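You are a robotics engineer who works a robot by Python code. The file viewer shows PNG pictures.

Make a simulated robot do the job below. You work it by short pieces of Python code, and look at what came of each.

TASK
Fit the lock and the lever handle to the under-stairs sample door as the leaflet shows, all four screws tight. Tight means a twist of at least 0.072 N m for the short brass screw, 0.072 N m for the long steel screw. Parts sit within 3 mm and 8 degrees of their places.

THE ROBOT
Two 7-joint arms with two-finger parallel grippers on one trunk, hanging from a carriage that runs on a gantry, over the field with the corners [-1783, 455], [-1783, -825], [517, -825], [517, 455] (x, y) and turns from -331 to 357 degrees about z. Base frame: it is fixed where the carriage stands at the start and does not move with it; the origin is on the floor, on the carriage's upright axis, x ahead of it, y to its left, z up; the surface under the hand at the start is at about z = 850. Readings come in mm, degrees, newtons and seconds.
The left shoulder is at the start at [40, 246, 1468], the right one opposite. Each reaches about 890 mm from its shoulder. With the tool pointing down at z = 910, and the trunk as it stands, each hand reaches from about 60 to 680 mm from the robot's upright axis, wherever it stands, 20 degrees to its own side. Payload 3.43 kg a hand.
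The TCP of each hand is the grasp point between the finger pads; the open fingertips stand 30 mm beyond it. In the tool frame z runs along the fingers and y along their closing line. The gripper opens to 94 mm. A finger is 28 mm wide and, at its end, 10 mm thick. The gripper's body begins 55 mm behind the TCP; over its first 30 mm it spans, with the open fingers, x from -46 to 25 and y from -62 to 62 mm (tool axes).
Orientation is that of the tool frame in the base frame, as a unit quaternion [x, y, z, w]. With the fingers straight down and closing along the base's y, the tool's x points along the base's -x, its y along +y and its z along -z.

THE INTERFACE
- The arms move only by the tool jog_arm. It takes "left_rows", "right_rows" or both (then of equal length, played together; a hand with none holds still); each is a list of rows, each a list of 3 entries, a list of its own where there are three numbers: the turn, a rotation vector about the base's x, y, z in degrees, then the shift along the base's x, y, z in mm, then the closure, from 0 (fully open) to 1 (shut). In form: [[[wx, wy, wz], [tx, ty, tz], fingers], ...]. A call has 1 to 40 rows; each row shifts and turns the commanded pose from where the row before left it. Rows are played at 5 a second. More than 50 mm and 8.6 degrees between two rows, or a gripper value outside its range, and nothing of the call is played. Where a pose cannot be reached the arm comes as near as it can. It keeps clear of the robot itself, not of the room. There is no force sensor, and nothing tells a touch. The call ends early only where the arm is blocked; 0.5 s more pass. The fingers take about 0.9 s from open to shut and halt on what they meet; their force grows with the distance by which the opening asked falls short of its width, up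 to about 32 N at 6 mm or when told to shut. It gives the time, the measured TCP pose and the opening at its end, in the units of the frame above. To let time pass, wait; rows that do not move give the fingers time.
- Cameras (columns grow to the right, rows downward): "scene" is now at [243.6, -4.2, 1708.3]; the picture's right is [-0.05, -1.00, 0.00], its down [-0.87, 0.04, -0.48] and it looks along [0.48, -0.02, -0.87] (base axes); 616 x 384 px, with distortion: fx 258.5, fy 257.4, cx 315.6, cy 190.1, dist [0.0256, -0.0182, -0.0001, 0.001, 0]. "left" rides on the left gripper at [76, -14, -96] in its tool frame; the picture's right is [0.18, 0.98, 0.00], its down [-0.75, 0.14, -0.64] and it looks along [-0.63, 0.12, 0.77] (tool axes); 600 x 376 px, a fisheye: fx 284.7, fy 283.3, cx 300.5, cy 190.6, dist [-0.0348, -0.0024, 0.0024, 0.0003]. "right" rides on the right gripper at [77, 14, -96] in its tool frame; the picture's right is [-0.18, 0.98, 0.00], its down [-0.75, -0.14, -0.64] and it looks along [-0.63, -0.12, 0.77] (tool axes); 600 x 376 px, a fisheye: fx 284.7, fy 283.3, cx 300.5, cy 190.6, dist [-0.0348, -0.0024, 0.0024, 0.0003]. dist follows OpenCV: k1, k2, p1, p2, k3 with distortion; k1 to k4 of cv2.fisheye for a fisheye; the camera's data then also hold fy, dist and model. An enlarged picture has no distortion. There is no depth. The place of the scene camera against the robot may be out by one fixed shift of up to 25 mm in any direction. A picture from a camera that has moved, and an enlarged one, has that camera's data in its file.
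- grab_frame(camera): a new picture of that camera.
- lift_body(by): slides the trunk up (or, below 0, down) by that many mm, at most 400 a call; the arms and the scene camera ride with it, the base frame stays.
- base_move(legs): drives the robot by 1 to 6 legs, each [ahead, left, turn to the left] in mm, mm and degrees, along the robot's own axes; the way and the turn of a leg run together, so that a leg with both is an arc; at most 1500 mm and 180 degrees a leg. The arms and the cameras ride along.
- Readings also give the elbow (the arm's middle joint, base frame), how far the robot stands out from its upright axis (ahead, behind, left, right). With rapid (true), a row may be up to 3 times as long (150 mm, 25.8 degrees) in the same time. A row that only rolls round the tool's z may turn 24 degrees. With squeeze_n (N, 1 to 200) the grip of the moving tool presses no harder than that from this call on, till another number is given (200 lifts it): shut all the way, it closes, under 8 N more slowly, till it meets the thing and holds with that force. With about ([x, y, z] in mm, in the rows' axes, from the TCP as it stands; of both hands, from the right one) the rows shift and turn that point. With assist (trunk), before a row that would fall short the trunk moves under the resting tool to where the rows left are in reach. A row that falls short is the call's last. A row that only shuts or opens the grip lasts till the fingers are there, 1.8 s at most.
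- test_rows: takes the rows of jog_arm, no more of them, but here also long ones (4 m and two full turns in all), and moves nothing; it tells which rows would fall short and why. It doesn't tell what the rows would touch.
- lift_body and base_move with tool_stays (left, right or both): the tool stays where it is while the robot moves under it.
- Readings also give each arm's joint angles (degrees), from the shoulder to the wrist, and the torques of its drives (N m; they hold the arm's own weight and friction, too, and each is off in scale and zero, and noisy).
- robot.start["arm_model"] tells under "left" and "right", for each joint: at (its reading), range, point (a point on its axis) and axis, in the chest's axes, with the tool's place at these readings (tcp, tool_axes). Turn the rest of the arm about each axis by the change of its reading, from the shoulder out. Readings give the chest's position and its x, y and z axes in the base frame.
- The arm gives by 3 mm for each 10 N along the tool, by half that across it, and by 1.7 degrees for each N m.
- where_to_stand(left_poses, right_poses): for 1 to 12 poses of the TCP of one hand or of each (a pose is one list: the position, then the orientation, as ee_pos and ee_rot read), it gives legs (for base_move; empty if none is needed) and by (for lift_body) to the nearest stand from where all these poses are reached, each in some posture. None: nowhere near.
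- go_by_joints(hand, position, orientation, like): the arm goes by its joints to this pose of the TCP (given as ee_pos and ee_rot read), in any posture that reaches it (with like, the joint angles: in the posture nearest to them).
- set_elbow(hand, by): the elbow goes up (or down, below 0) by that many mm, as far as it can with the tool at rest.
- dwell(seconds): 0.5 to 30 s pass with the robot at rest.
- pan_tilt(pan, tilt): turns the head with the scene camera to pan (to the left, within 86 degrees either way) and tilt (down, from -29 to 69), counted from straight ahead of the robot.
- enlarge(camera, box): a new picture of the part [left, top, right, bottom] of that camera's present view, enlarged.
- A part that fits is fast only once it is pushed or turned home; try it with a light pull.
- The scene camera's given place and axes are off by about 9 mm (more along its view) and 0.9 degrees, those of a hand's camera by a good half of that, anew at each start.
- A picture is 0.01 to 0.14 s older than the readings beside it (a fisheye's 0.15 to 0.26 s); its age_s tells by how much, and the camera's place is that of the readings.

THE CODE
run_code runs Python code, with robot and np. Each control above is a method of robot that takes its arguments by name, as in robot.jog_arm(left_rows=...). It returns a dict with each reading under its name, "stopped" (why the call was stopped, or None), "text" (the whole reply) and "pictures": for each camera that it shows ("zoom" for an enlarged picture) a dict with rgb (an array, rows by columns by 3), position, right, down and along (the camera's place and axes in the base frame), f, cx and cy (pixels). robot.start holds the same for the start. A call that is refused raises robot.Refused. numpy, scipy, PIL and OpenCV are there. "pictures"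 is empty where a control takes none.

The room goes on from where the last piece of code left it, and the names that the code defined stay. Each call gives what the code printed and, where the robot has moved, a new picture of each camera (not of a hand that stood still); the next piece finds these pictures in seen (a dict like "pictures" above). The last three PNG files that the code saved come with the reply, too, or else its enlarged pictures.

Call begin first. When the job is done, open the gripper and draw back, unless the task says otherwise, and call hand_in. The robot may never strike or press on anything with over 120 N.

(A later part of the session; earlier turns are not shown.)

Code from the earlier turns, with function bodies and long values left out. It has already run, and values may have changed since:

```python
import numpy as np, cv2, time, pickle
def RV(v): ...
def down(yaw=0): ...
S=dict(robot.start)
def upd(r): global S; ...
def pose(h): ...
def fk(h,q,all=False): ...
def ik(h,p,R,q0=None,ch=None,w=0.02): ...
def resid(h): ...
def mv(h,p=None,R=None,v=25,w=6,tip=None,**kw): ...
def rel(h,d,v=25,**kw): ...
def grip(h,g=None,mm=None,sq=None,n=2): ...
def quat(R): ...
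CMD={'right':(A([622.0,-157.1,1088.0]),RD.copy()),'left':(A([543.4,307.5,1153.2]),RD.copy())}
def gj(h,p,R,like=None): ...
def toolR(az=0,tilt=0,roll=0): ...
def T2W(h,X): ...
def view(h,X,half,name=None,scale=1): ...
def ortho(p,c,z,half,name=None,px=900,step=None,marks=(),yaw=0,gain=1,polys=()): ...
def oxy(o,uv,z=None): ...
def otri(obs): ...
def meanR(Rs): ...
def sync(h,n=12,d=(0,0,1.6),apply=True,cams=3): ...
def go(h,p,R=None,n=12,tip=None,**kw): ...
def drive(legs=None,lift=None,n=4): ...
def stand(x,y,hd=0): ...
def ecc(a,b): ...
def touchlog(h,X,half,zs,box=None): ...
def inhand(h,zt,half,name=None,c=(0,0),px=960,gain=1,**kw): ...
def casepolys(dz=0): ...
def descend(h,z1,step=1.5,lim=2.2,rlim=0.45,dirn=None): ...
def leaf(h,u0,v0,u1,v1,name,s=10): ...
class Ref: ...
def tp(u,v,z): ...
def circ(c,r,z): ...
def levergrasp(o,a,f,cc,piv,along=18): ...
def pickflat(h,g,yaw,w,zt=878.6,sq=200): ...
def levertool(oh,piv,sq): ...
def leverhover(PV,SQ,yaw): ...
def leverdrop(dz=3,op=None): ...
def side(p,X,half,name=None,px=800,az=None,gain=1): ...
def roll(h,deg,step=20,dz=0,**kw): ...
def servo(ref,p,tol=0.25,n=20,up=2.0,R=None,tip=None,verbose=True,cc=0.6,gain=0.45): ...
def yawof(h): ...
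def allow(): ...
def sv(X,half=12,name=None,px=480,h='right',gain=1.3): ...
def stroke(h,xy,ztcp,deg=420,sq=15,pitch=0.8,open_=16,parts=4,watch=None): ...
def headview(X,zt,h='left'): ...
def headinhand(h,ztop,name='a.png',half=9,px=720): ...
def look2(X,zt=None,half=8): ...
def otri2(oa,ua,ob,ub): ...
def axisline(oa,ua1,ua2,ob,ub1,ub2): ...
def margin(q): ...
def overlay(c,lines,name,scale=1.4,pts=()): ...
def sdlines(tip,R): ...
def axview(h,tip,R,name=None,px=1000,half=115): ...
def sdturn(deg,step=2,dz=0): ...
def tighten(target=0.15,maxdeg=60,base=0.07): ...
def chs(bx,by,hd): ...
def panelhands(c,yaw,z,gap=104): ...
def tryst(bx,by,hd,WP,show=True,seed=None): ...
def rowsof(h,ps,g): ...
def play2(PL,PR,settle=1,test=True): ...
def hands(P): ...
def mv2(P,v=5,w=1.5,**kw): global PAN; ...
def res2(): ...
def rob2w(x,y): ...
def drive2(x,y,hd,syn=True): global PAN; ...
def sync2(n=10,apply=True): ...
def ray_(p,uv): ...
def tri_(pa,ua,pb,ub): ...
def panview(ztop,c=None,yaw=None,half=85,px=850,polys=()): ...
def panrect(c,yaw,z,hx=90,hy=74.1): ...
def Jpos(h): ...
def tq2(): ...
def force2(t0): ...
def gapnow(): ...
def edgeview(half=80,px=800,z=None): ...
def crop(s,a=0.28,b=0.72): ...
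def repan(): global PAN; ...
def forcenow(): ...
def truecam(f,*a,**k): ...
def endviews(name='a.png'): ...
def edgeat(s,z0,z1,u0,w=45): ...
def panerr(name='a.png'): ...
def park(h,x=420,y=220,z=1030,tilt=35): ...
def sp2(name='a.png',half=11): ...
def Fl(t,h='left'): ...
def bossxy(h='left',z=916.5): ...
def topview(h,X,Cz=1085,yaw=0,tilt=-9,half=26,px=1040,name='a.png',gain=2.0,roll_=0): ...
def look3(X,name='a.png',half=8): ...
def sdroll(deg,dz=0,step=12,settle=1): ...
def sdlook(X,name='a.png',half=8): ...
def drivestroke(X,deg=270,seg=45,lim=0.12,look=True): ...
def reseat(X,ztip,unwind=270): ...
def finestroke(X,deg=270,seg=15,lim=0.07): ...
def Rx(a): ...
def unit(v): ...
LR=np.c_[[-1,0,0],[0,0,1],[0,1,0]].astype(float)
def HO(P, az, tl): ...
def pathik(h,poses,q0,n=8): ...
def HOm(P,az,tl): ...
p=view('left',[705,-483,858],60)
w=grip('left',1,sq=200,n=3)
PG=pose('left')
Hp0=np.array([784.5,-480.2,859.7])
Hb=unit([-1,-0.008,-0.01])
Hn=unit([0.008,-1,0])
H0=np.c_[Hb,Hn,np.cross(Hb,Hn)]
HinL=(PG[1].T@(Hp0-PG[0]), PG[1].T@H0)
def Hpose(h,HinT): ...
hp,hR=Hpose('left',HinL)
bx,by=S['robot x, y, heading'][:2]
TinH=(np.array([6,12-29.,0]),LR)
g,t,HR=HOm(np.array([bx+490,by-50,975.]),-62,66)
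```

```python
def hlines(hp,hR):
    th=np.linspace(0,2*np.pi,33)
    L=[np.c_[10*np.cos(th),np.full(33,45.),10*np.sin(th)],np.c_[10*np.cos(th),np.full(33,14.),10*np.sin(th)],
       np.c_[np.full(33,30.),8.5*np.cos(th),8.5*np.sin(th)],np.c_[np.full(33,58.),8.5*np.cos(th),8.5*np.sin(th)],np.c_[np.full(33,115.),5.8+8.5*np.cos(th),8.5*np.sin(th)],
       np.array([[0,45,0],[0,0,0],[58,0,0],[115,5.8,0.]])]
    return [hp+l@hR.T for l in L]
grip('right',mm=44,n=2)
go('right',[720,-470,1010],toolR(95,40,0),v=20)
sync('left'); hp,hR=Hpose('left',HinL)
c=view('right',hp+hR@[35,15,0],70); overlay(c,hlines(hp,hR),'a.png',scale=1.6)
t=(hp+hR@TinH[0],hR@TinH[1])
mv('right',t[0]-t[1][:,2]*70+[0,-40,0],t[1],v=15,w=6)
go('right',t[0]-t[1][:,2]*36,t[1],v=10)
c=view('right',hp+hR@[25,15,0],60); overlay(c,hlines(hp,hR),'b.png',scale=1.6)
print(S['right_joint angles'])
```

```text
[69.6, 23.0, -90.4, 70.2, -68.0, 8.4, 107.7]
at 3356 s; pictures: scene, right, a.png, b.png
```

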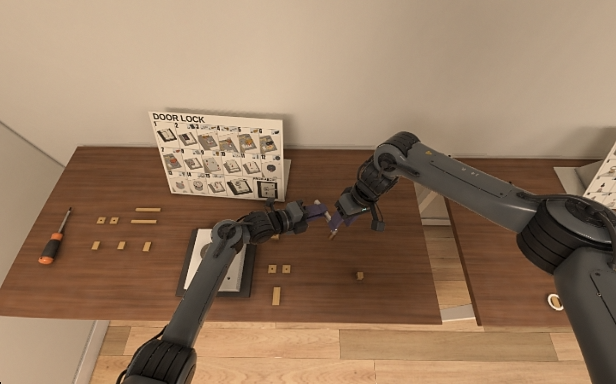

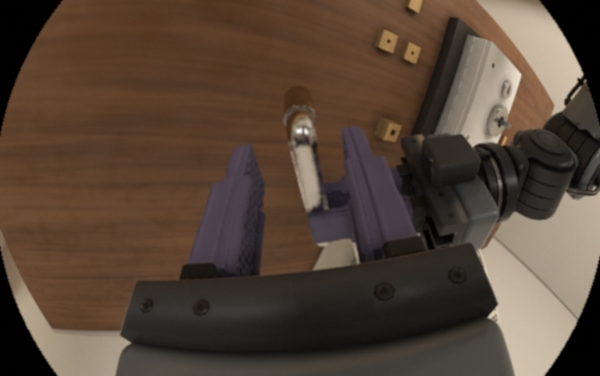

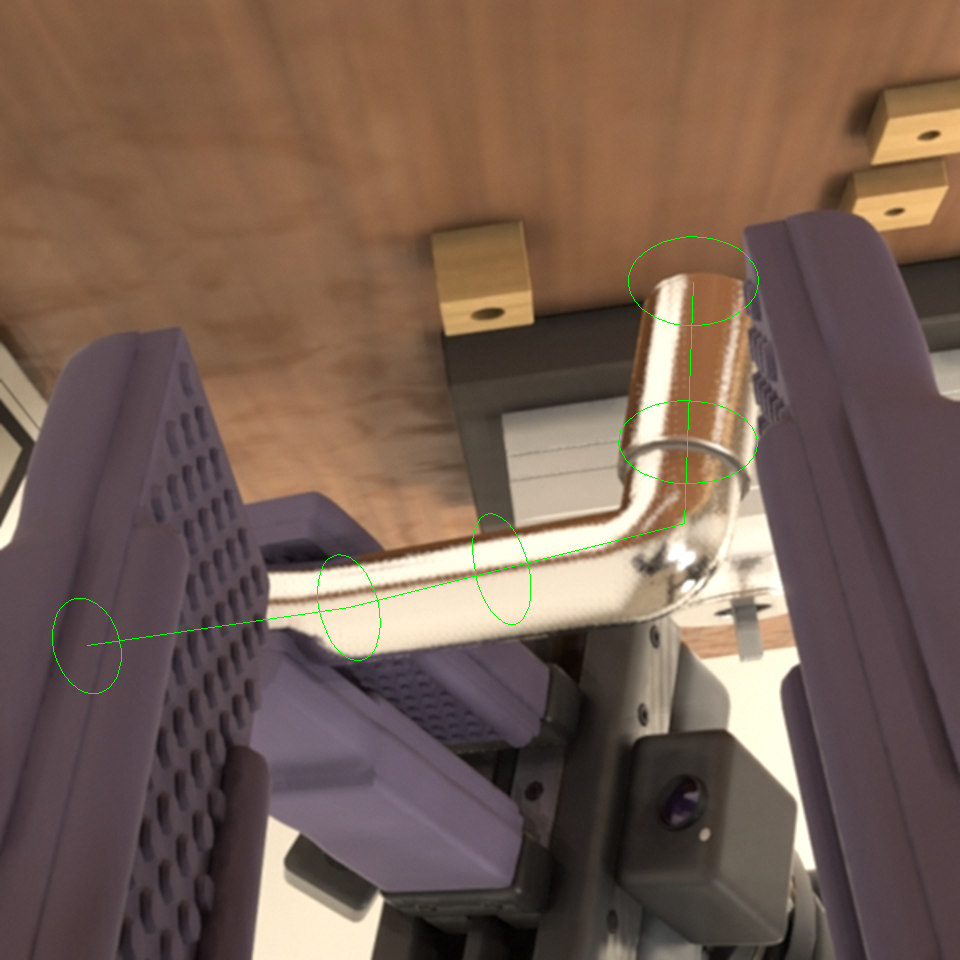

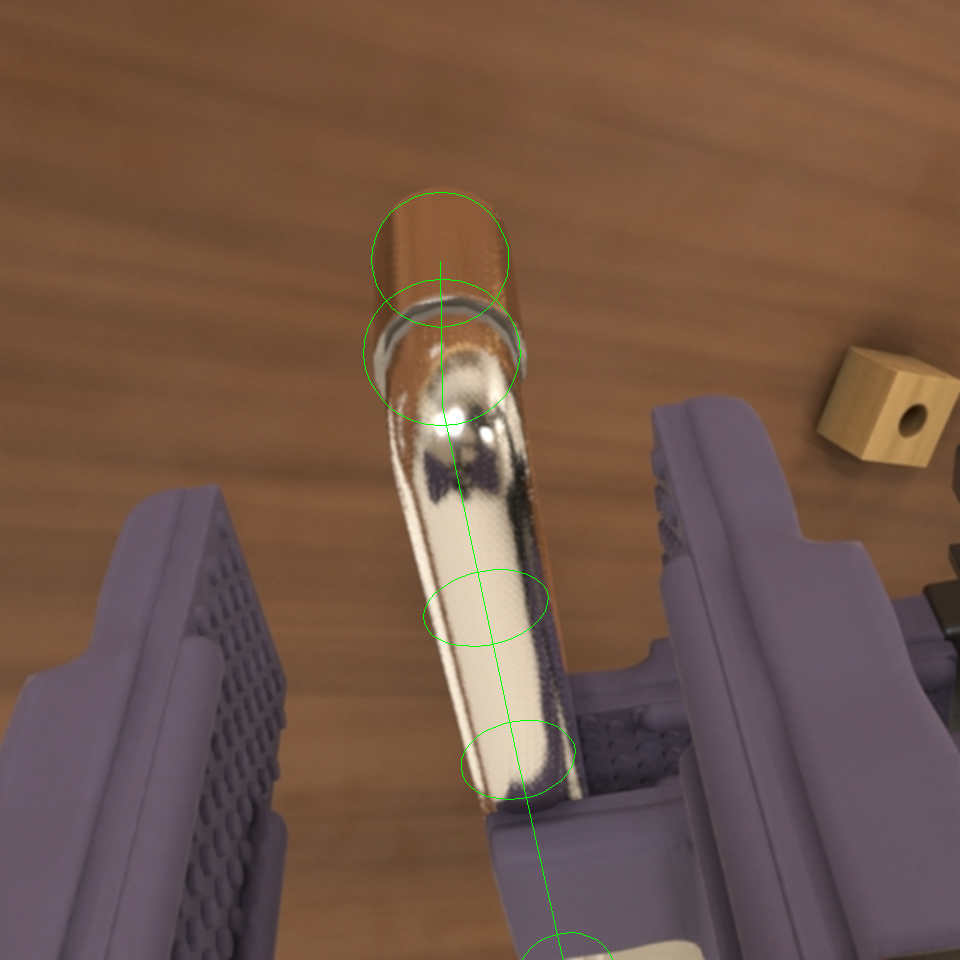

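```python
print(HinL)
HinL=(np.array([HinL[0][0],1.0,22.2]), np.c_[[1,0,0],[0,-1,0],[0,0,-1]].astype(float))
hp,hR=Hpose('left',HinL)
overlay(c,hlines(hp,hR),'a.png',scale=1.6)
t=(hp+hR@TinH[0],hR@TinH[1])
rel('right',-t[1][:,2]*35,v=10)
mv('right',[680,-560,1030],toolR(30,25,0),v=20)
print(S['right_joint angles'])
q=ik('right',[680,-560,1030],toolR(30,25,0),q0=np.array([15,-5,0,80,-20,-70,20.])); print(q)
```

```text
(array([-78.54,  -4.16,  23.02]), array([[ 0.99,  0.1 ,  0.01],
       [ 0.1 , -0.99,  0.  ],
       [ 0.01, -0.  , -1.  ]]))
[62.8, 62.1, -92.7, 108.9, -41.0, -24.1, 93.7]
(array([ 15.24, -22.  ,  46.51, 102.37, -82.34, -91.98,   6.37]), np.float64(2.6379341457260805))
at 3359 s; pictures: scene, right, a.png
```

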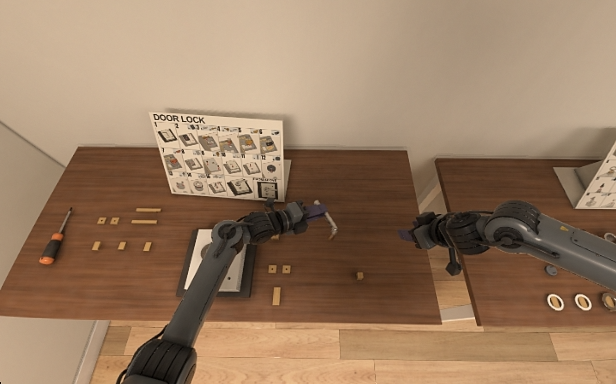

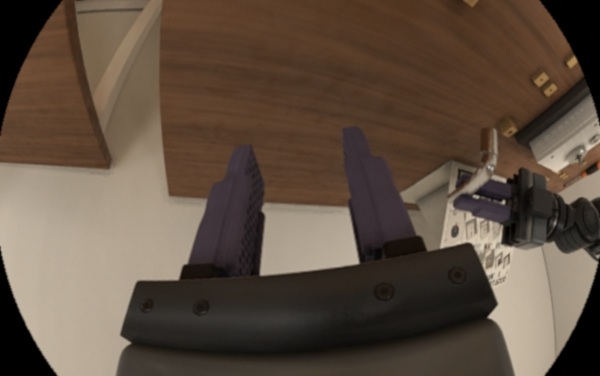

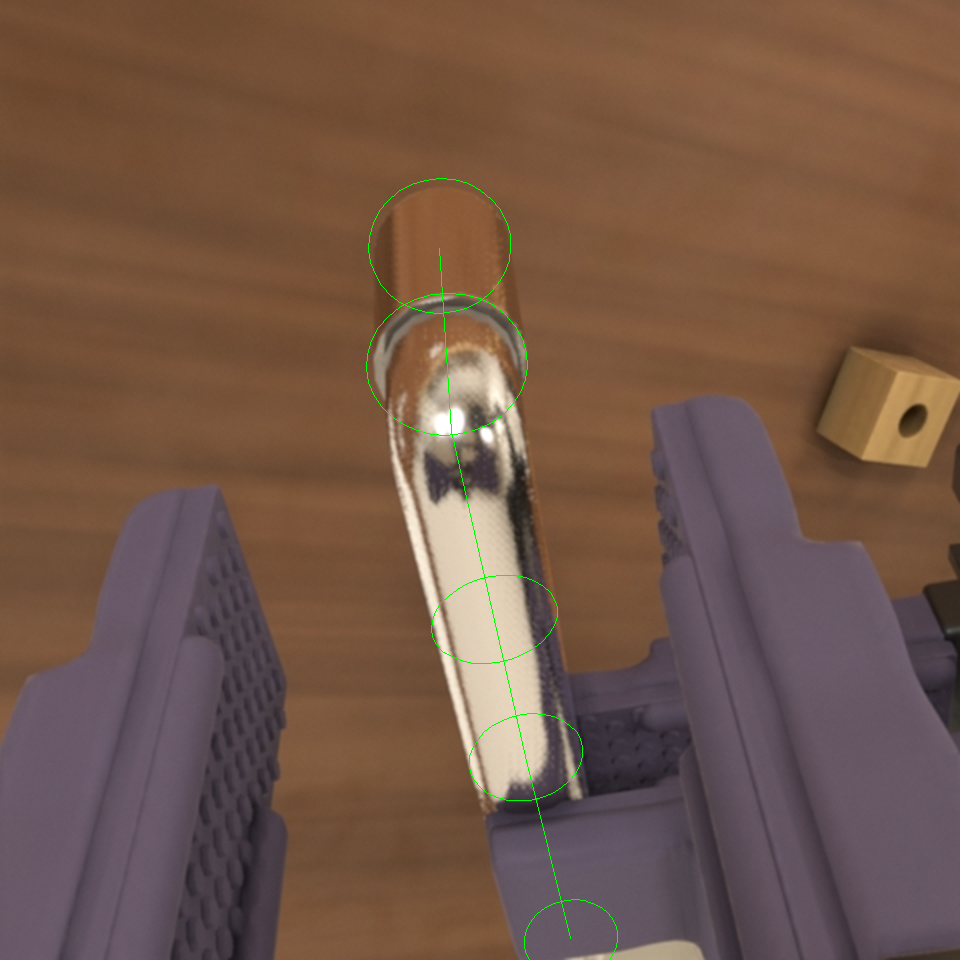

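```python
mv('right',[680,-560,1020],toolR(0,20,0),v=20)
print(S['right_joint angles'],S['right_elbow'])
r=robot.set_elbow(hand='right',by=-250)
print(r['stopped'], r['right_joint angles'], r['right_elbow'], r['right_ee_pos'])
sync('right'); print(CMD['right'][0], pose('right')[0], S['right_joint angles'])
```

```text
[61.9, 54.5, -90.3, 106.6, -54.9, -36.2, 131.1] [444.5, -802.7, 1362.8]
None [13.1, 30.0, -14.4, 102.4, -83.1, -62.8, 103.0] [351.4, -710.1, 1182.3] [679.1, -559.9, 1020.0]
[ 679.58 -560.62 1020.68] [ 678.8 -559.8 1021.5] [22.4, 42.6, -33.7, 103.9, -74.8, -52.7, 112.9]
at 3370 s; pictures: scene, right
```

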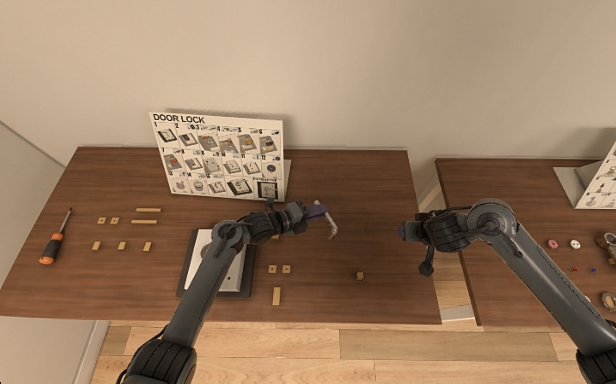

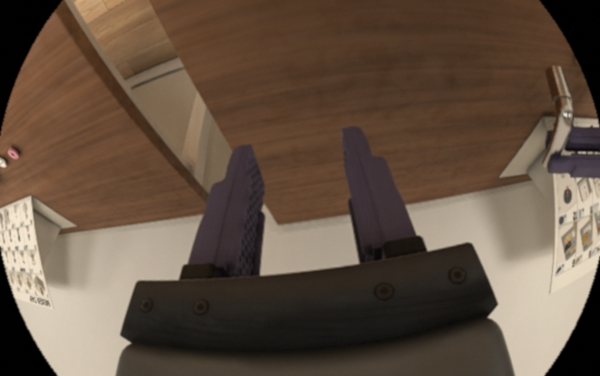

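```python
mv('right',[700,-610,1020],toolR(0,25,0),v=15)
q=ik('right',[700,-610,1020],toolR(0,25,0),q0=np.array([12,-3,0,90,-15,-80,15.])); print(q)
gj('right',[700,-610,1020],toolR(0,25,0),like=[float(x) for x in q[0]])
sync('right'); print(CMD['right'][0], pose('right')[0], S['right_joint angles'], S['left_opening'])
```

```text
(array([ -0.12,  -4.12,  17.74, 106.72, -23.63, -80.74,   5.93]), np.float64(0.005803699886212308))
gj None (array([-0.9,  0.3, -0.4]), array([0.11, 0.04, 0.02])) [-0.2, -4.2, 18.2, 106.7, -25.0, -80.7, 7.1]
[ 700.27 -610.07 1020.23] [ 699.8 -610.  1020. ] [-0.3, -4.0, 18.0, 106.8, -24.8, -80.7, 7.3] 15.6
at 3381 s; pictures: scene, right
```

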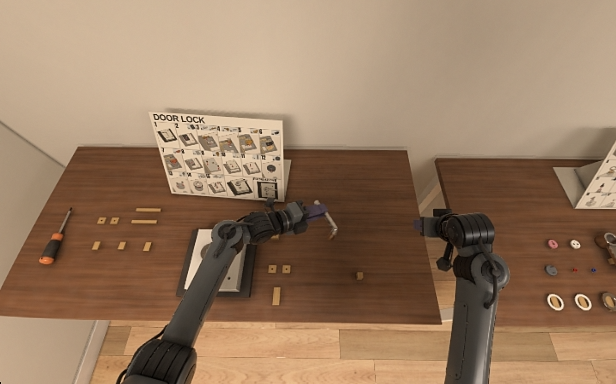

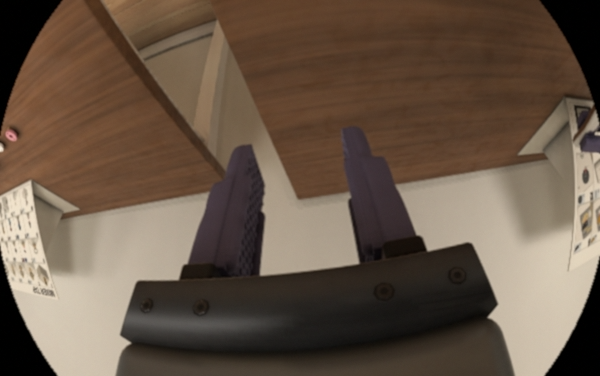

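```python
GinH=(-HinL[1].T@HinL[0], HinL[1].T)
_,_,R0=HOm(np.zeros(3),-62,70)
R1=R0@RV([0,0,-5])
print(R0[:,1],R1[:,1])
if R1[0,1]<R0[0,1]: R1=R0@RV([0,0,5])
P=np.array([700.,-355.,972.])
go('left',P+R1@GinH[0],R1@GinH[1],v=5,w=3)
hp,hR=Hpose('left',HinL); t=(hp+hR@TinH[0],hR@TinH[1]); print(hp,hR,t[0])
mv('right',[705,-470,1040],t[1],v=15,w=6); print(S['right_joint angles'])
mv('right',t[0]-t[1][:,2]*45,t[1],v=12); go('right',t[0]-t[1][:,2]*30,t[1],v=8); print(S['right_joint angles'])
hp,hR=Hpose('left',HinL)
c=view('right',hp+hR@[25,15,0],60); overlay(c,hlines(hp,hR),'b.png',scale=1.6)
```

```text
[-0.16  0.3  -0.94] [-0.08  0.34 -0.94]
[ 699.99 -355.95  971.98] [[ 0.89 -0.08 -0.44]
 [ 0.44  0.35  0.83]
 [ 0.08 -0.94  0.34]] [ 706.75 -359.18  988.38]
[55.1, 36.7, -64.8, 80.4, -79.3, -8.4, 97.7]
[59.8, 25.1, -76.0, 74.5, -71.3, -7.9, 104.3]
at 3405 s; pictures: scene, right, left, b.png
```

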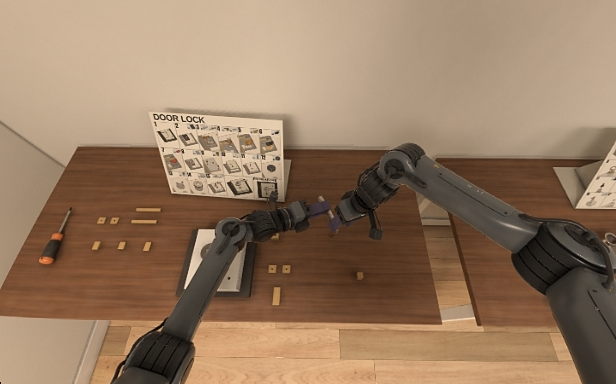

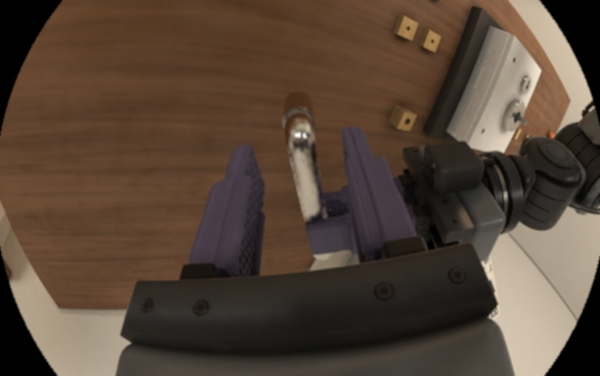

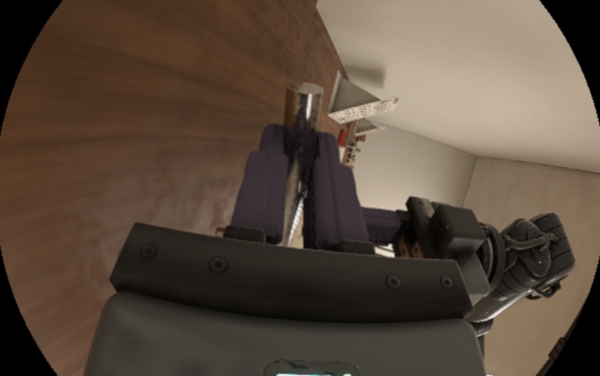

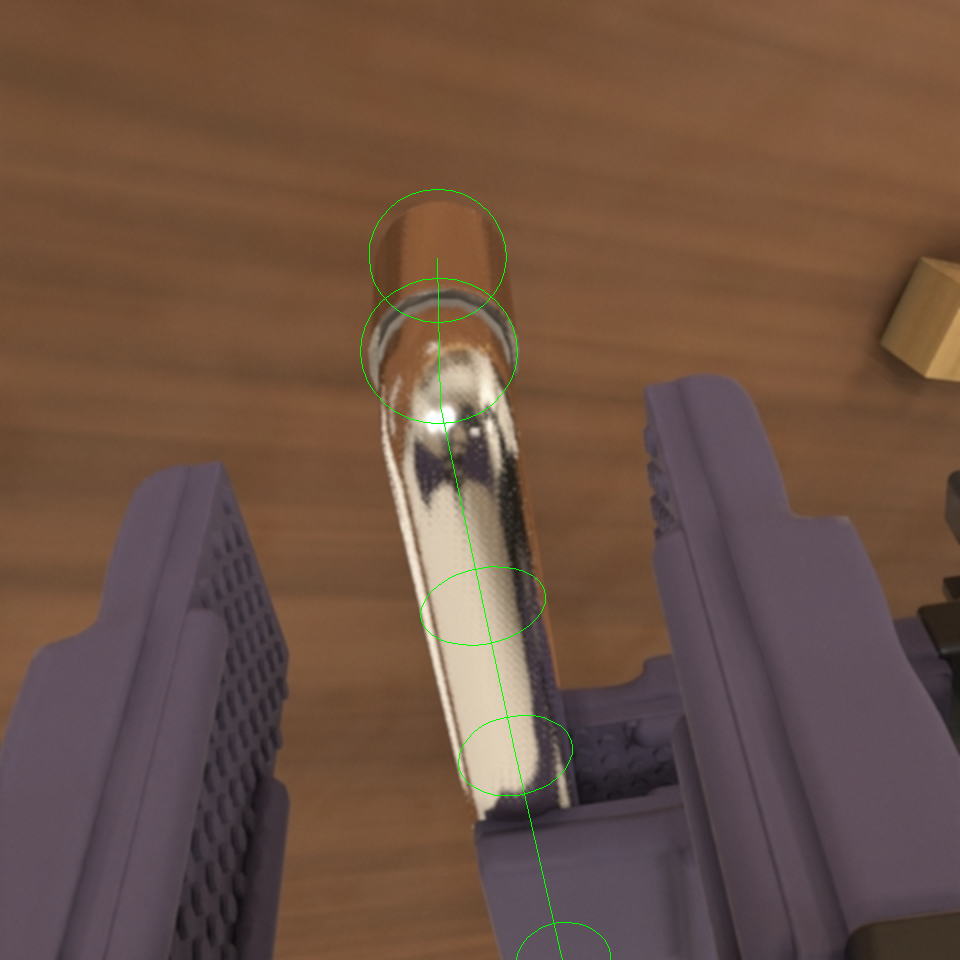

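```python
hp,hR=Hpose('left',HinL); t=(hp+hR@(TinH[0]+[0.7,-0.7,0.3]),hR@TinH[1])
mv('right',t[0]-t[1][:,2]*10,t[1],v=6); go('right',t[0],t[1],v=3)
grip('right',mm=26,n=3)
hp,hR=Hpose('left',HinL)
c=view('right',hp+hR@[10,15,0],45); overlay(c,hlines(hp,hR),'a.png',scale=1.4)
grip('right',1,sq=10,n=4); w=grip('right',1,sq=200,n=3); print(w, S['left_opening'])
print(resid('right'),resid('left'))
hp,hR=Hpose('left',HinL)
c=view('right',hp+hR@[10,15,0],45); overlay(c,hlines(hp,hR),'b.png',scale=1.4)
```

```text
15.8 15.6
(array([1.4 , 0.27, 0.11]), array([-0.03,  0.46, -0.13])) (array([ 0.4 , -1.43,  0.21]), array([ 0.29, -0.06,  0.05]))
at 3420 s; pictures: scene, right, a.png, b.png
```

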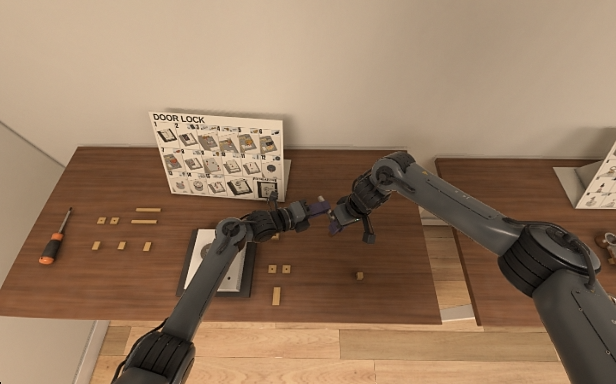

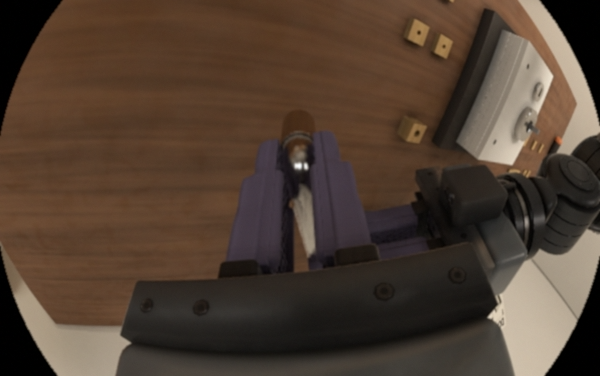

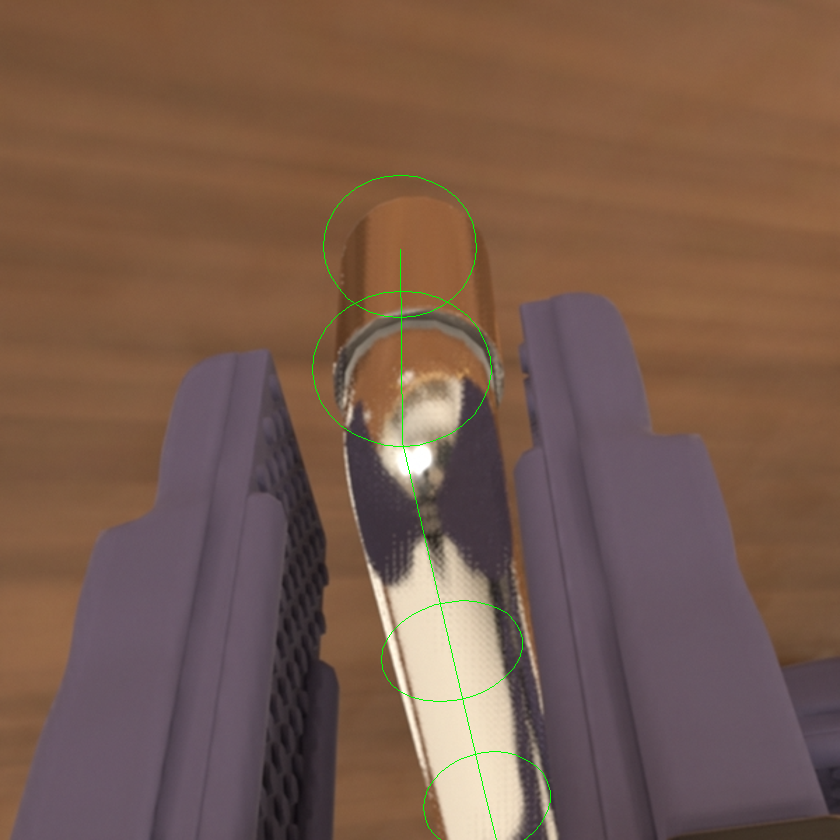

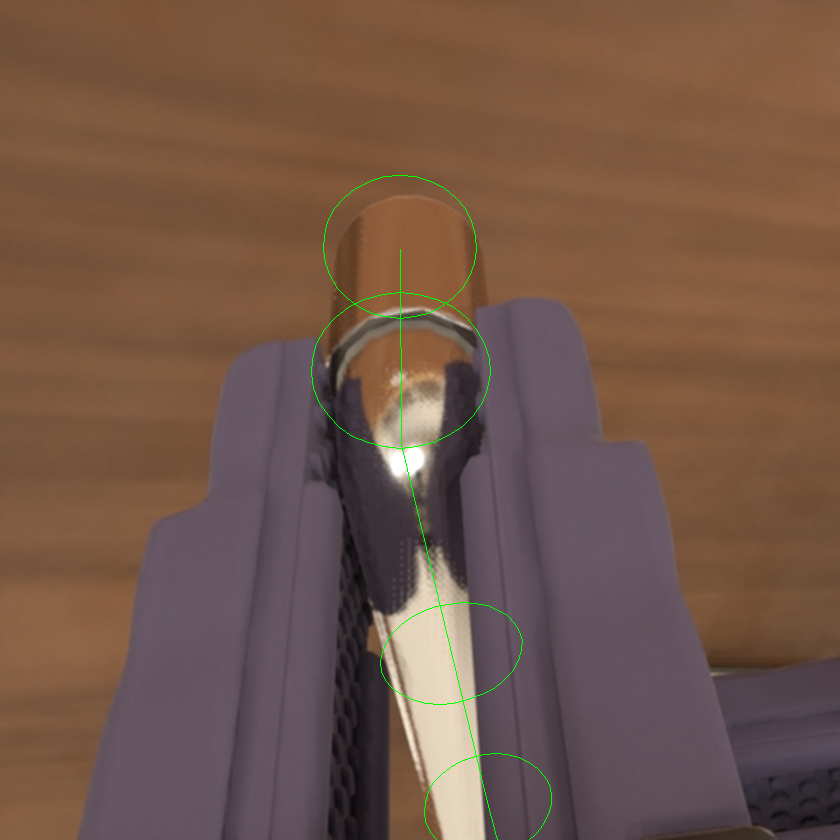

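```python
assert 14<S['right_opening']<19
hp,hR=Hpose('left',HinL); p,R=pose('right'); HinR=(R.T@(hp-p),R.T@hR); print(HinR)
grip('left',mm=22,n=3); grip('left',mm=44,n=3)
zl=CMD['left'][1][:,2].copy()
rel('left',-20*zl,v=6); rel('left',-70*zl,v=15)
print(S['right_opening'])
hp,hR=Hpose('right',HinR)
c=view('right',hp+hR@[10,15,0],45); overlay(c,hlines(hp,hR),'b.png',scale=1.4)
c=view('left',hp+hR@[45,15,0],75); overlay(c,hlines(hp,hR),'a.png',scale=1.6)
```

```text
(array([ 7.37, -0.57, 17.93]), array([[-1.  , -0.01,  0.01],
       [ 0.01, -0.  ,  1.  ],
       [-0.01,  1.  ,  0.  ]]))
15.7
at 3425 s; pictures: scene, left, b.png, a.png
```

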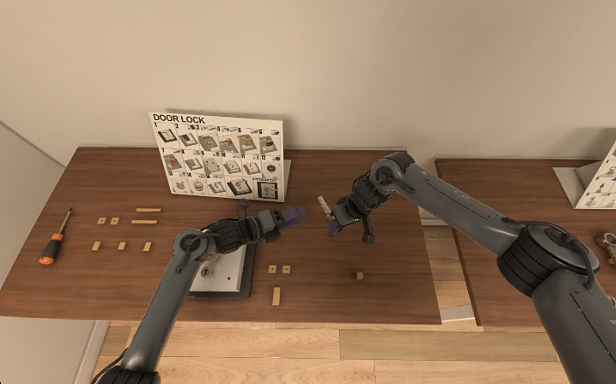

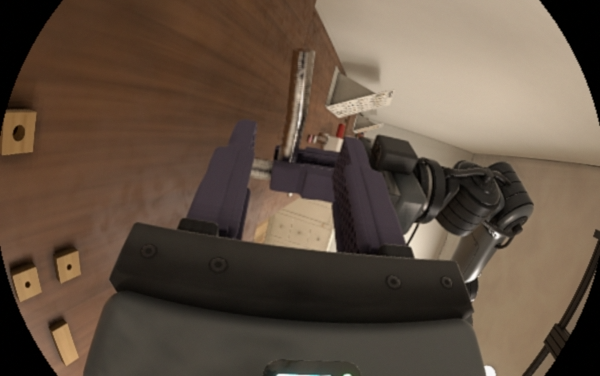

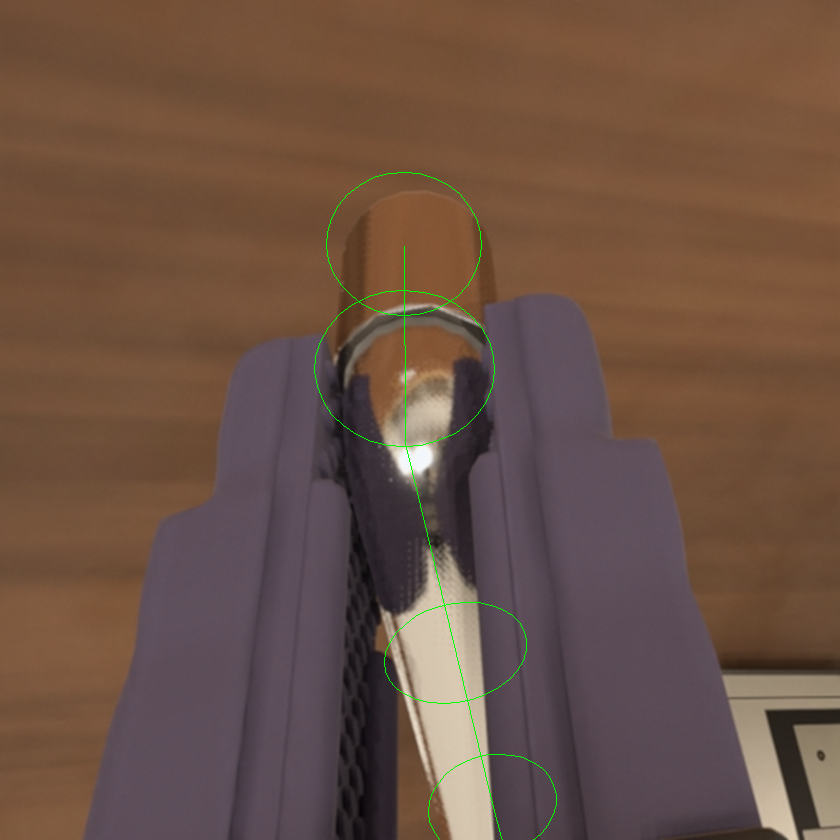

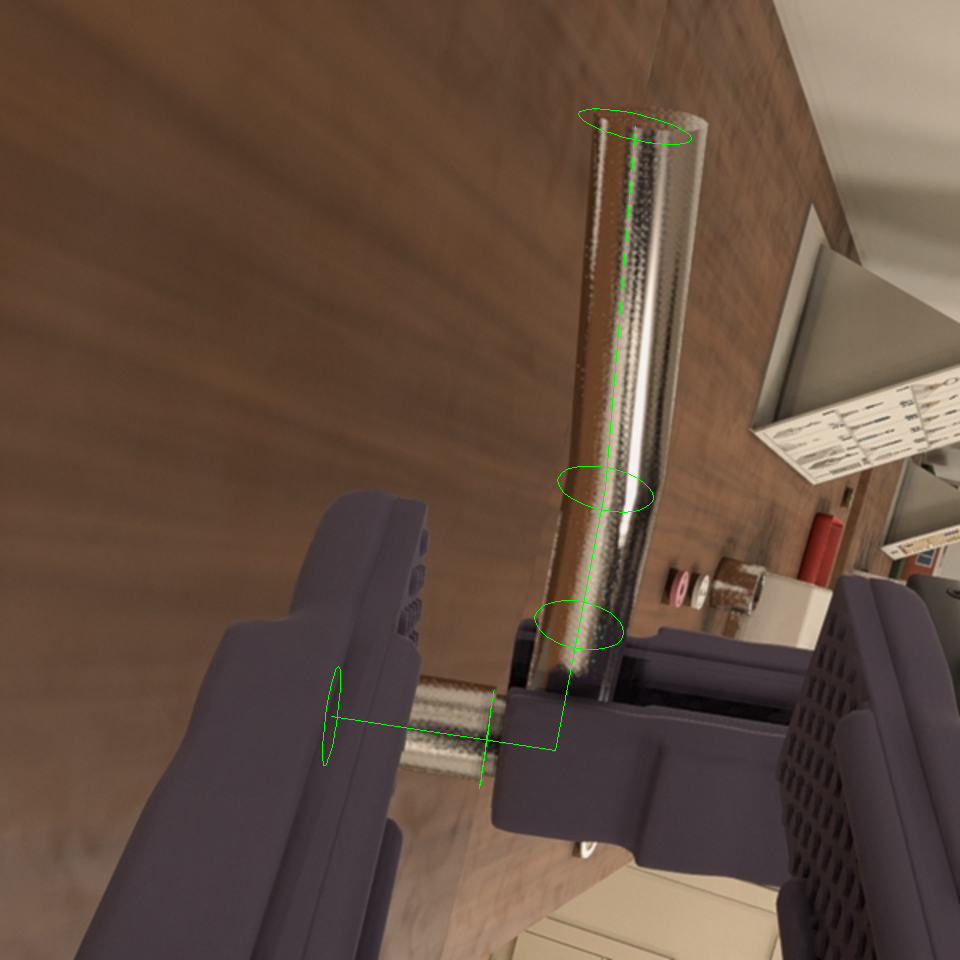

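```python
mv('left',[640,-120,1040],toolR(-40,45,0),v=20,w=7)
mv('left',[620,-60,1040],toolR(-20,40,0),v=20,w=7)
print(S['left_joint angles'], S['trunk travel left (down, up)'])
mv('right',[715,-400,1010],down(20),v=8,w=4); print(S['right_joint angles'])
mv('right',[715,-440,1015],down(-35),v=8,w=5); print(S['right_joint angles'])
go('right',[715,-450,1020],down(-90),v=8,w=5); print(S['right_joint angles'], S['right_opening'], S['right_elbow'])
```

```text
[-16.3, -0.2, 17.4, 121.4, -57.2, -57.6, 24.7] [-779.0, 2.0]
[67.1, 19.3, -87.4, 72.8, -78.5, -18.9, 122.1]
[62.2, 24.9, -78.3, 75.8, -82.7, -24.1, 172.5]
Traceback (most recent call last):
  File "code272", line 6, in <module>
    go('right',[715,-450,1020],down(-90),v=8,w=5); print(S['right_joint angles'], S['right_opening'], S['right_elbow'])
    ~~^^^^^^^^^^^^^^^^^^^^^^^^^^^^^^^^^^^^^^^^^^^
  File "code31", line 21, in go
    mv(h,p,R,tip=tip,**kw); s=sync(h,n)
    ~~^^^^^^^^^^^^^^^^^^^^
Short: test: right hand would fall short: row 1, 2, 3, 4, 5, 6, 7, 8, 9, 10, 11 (row 1: joint 5, 7 at its end (1 is at the shoulder); short by 2.0 mm and 4.0 degrees; another posture of the arm reaches the last pose; with assist the robot looks for a place from which the rows are in reach)
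at 3434 s; pictures: scene, right, left
```

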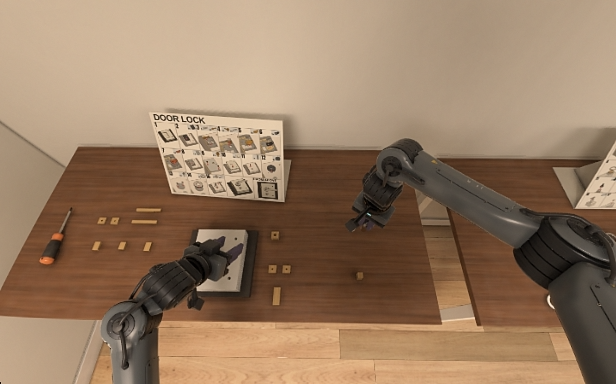

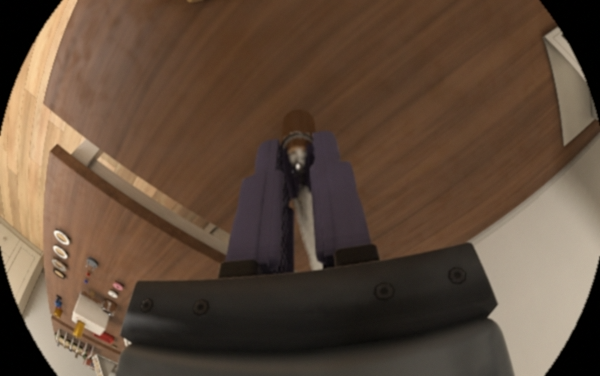

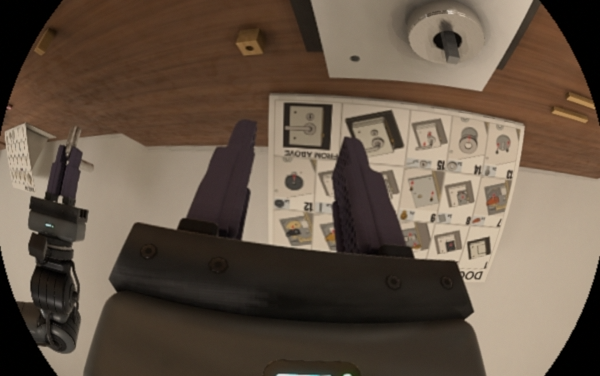

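```python
mv('right',[720,-480,1010],toolR(0,15,0),v=8,w=5); print(S['right_joint angles'])
Rt=toolR(0,15,0)
q=ik('right',[720,-480,1010],Rt,q0=np.array([12,-3,0,90,-15,-85,15.])); print(q)
Rt2=RV([0,-12,0])@down(-60)
q2=ik('right',[720,-480,1010],Rt2,q0=q[0]); print(q2, Rt2[:,2])
print(ik('right',[720,-480,1015],down(-90),q0=q2[0]))
print(ik('right',[640,32,1015],down(-90),q0=q2[0],ch=chs(100,230,0)))
print(ik('right',[640,32,982],down(-90),q0=q2[0],ch=chs(100,230,0)))
```

```text
[64.1, 37.0, -88.1, 91.9, -65.5, -32.2, 137.8]
(array([  6.92,   1.29,  -8.07,  98.06, -12.59, -89.89,  21.15]), np.float64(0.0026170432815296597))
(array([  8.74,   1.64, -13.76,  96.35,  14.51, -92.91,  59.73]), np.float64(0.0067627735407225515)) [ 0.21  0.   -0.98]
(array([  16.41,    1.93,  -16.58,   88.31,   25.57, -104.97,   81.04]), np.float64(0.0035487700743478527))
(array([  20.79,    0.78,  -13.15,   81.56,   24.75, -102.84,   77.86]), np.float64(0.0035693892796850183))
(array([ 20.11,  -0.87, -11.5 ,  76.88,  24.85, -97.46,  76.44]), np.float64(0.00391859907906251))
at 3436 s; pictures: scene, right
```

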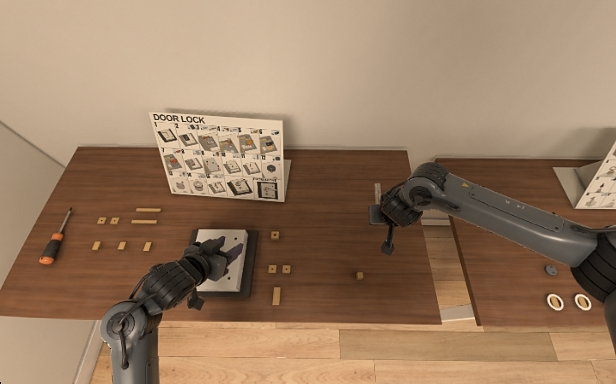

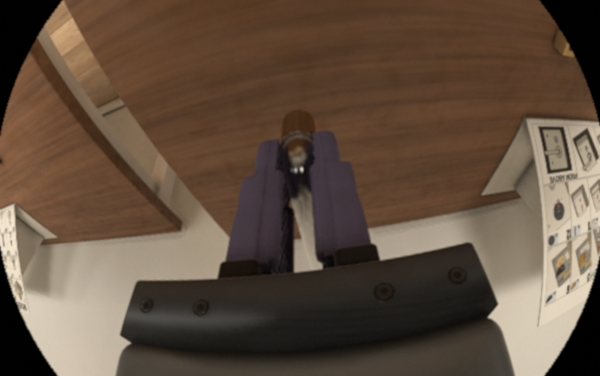

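```python
qa=np.array(S['right_joint angles'])
print(fk('right',qa), pose('right'))
for qb in [q[0],q2[0]]:
  for s in np.linspace(0,1,7):
    p,R=fk('right',qa+(qb-qa)*s)[:2]
    print(round(s,2),np.round(p),R[:,2].round(2),(p+R@[-108,0,24]).round(),(p+R@[7,0,63]).round())
```

```text
(array([ 510.46, -183.06, -454.52]), array([[-0.97,  0.01,  0.26],
       [ 0.01,  1.  ,  0.  ],
       [-0.26,  0.  , -0.97]])) (array([ 720.1, -479. , 1011.8]), array([[-0.97,  0.  ,  0.26],
       [ 0.  ,  1.  ,  0.  ],
       [-0.26,  0.  , -0.97]]))
0.0 [ 510. -183. -455.] [ 0.26  0.   -0.97] [ 621. -184. -450.] [ 520. -183. -517.]
0.17 [ 537.  -84. -428.] [ 0.42  0.17 -0.89] [ 642.  -65. -402.] [ 557.  -74. -487.]
0.33 [ 560.  -27. -390.] [ 0.54  0.26 -0.8 ] [ 658.   -2. -346.] [ 588.  -12. -445.]
0.5 [ 580.  -18. -362.] [ 0.62  0.23 -0.75] [ 674.    4. -309.] [ 614.   -4. -414.]
0.67 [ 588.  -52. -362.] [ 0.62  0.14 -0.77] [ 686.  -37. -312.] [ 622.  -44. -415.]
0.83 [ 569. -113. -396.] [ 0.5   0.04 -0.86] [ 675. -107. -362.] [ 595. -112. -454.]
1.0 [ 510. -182. -456.] [ 0.26 -0.   -0.97] [ 621. -183. -451.] [ 520. -182. -518.]
0.0 [ 510. -183. -455.] [ 0.26  0.   -0.97] [ 621. -184. -450.] [ 520. -183. -517.]
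0.17 [ 548.  -79. -424.] [ 0.46  0.19 -0.87] [ 655.  -77. -395.] [ 571.  -67. -482.]
0.33 [ 579.  -23. -381.] [ 0.61  0.25 -0.75] [ 679.  -34. -335.] [ 612.   -6. -432.]
0.5 [ 603.  -22. -350.] [ 0.7   0.19 -0.69] [ 696.  -56. -300.] [ 642.   -8. -398.]
0.67 [ 608.  -64. -353.] [ 0.66  0.06 -0.74] [ 694. -122. -313.] [ 646.  -56. -403.]
0.83 [ 580. -126. -393.] [ 0.49 -0.03 -0.87] [ 655. -205. -375.] [ 607. -123. -450.]
1.0 [ 510. -182. -456.] [ 0.21 -0.   -0.98] [ 567. -276. -468.] [ 520. -176. -518.]
at 3436 s; pictures: none, as the robot has not moved
```

```python
stand(120,-340)
sync('right'); p=CMD['right'][0].copy(); print(p)
gj('right',p,Rt2,like=[float(x) for x in q2[0]])
sync('right'); print(S['right_joint angles'],S['right_opening'])
go('right',[p[0],p[1],1015],down(-90),v=8,w=4); print(S['right_joint angles'])
hp,hR=Hpose('right',HinR)
c=view('right',hp+hR@[10,15,0],45); overlay(c,hlines(hp,hR),'b.png',scale=1.4)
```

```text
drive None [122.1, -339.6, 0.6] [124.6, -338.8, 1466.0] []
[ 635.69 -517.86 1011.34]
Traceback (most recent call last):
  File "code275", line 3, in <module>
    gj('right',p,Rt2,like=[float(x) for x in q2[0]])
    ~~^^^^^^^^^^^^^^^^^^^^^^^^^^^^^^^^^^^^^^^^^^^^^^
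  File "code10", line 5, in gj
    r=upd(robot.go_by_joints(hand=h,position=A(p,float).tolist(),orientation=quat(R),**kw))
          ~~~~~~~~~~~~~~~~~~^^^^^^^^^^^^^^^^^^^^^^^^^^^^^^^^^^^^^^^^^^^^^^^^^^^^^^^^^^^^^^
Refused: it found no way there; nothing moved
at 3449 s; pictures: scene, right, left
```

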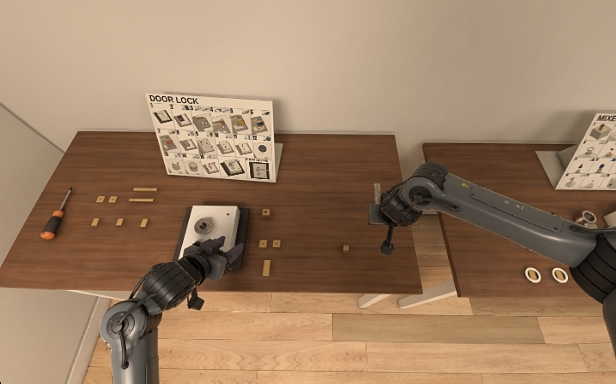

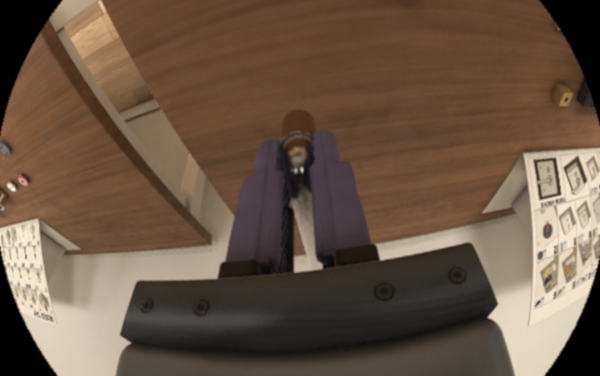

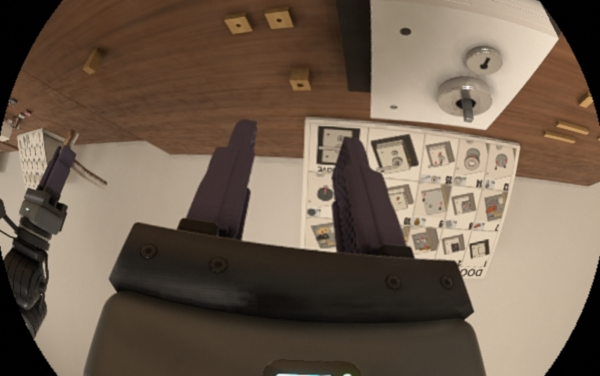

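```python
mv('right',[660,-520,1000],toolR(0,35,0),v=8,w=4); print(S['right_joint angles'])
r=robot.set_elbow(hand='right',by=-300); upd(r)
print(r['stopped'], r['right_joint angles'], r['right_elbow'], r['right_ee_pos'], r['right_opening'])
```

```text
[59.9, 42.1, -94.9, 98.0, -34.4, -49.5, 121.9]
None [3.1, 13.1, -20.5, 99.8, 1.6, -65.6, 23.5] [215.5, -651.5, 1137.5] [660.3, -520.0, 1000.4] 15.7
at 3454 s; pictures: scene, right
```

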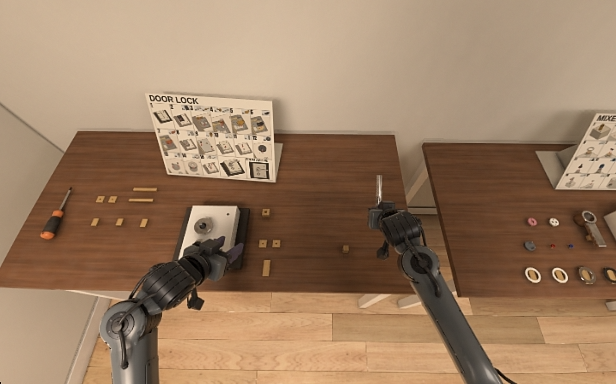

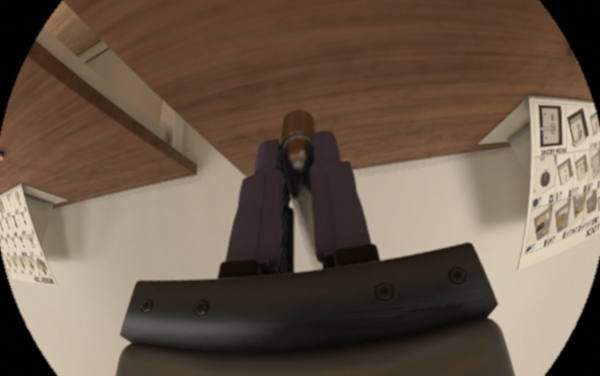

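```python
sync('right')
mv('right',[665,-490,995],RV([0,-22,0])@down(-30),v=8,w=4); print(S['right_joint angles'])
mv('right',[665,-490,1000],RV([0,-15,0])@down(-90),v=8,w=5); print(S['right_joint angles'])
go('right',[665,-500,1022],down(-90),v=8,w=4); print(S['right_joint angles'],S['right_opening'])
go('left',[540,-400,990],toolR(-45,50,0),v=20)
grip('left',0,n=2)
hp,hR=Hpose('right',HinR)
c=view('right',hp+hR@[10,15,0],45); overlay(c,hlines(hp,hR),'b.png',scale=1.4)
c=view('left',hp+hR@[40,15,0],70); overlay(c,hlines(hp,hR),'a.png',scale=1.6)
```

```text
[8.9, 1.8, -17.7, 92.3, 12.7, -79.4, 35.4]
[14.3, -3.0, -18.9, 86.5, 42.8, -85.5, 66.7]
[24.3, 1.0, -22.4, 78.8, 42.1, -105.1, 69.4] 15.7
at 3488 s; pictures: scene, right, left, b.png, a.png
```

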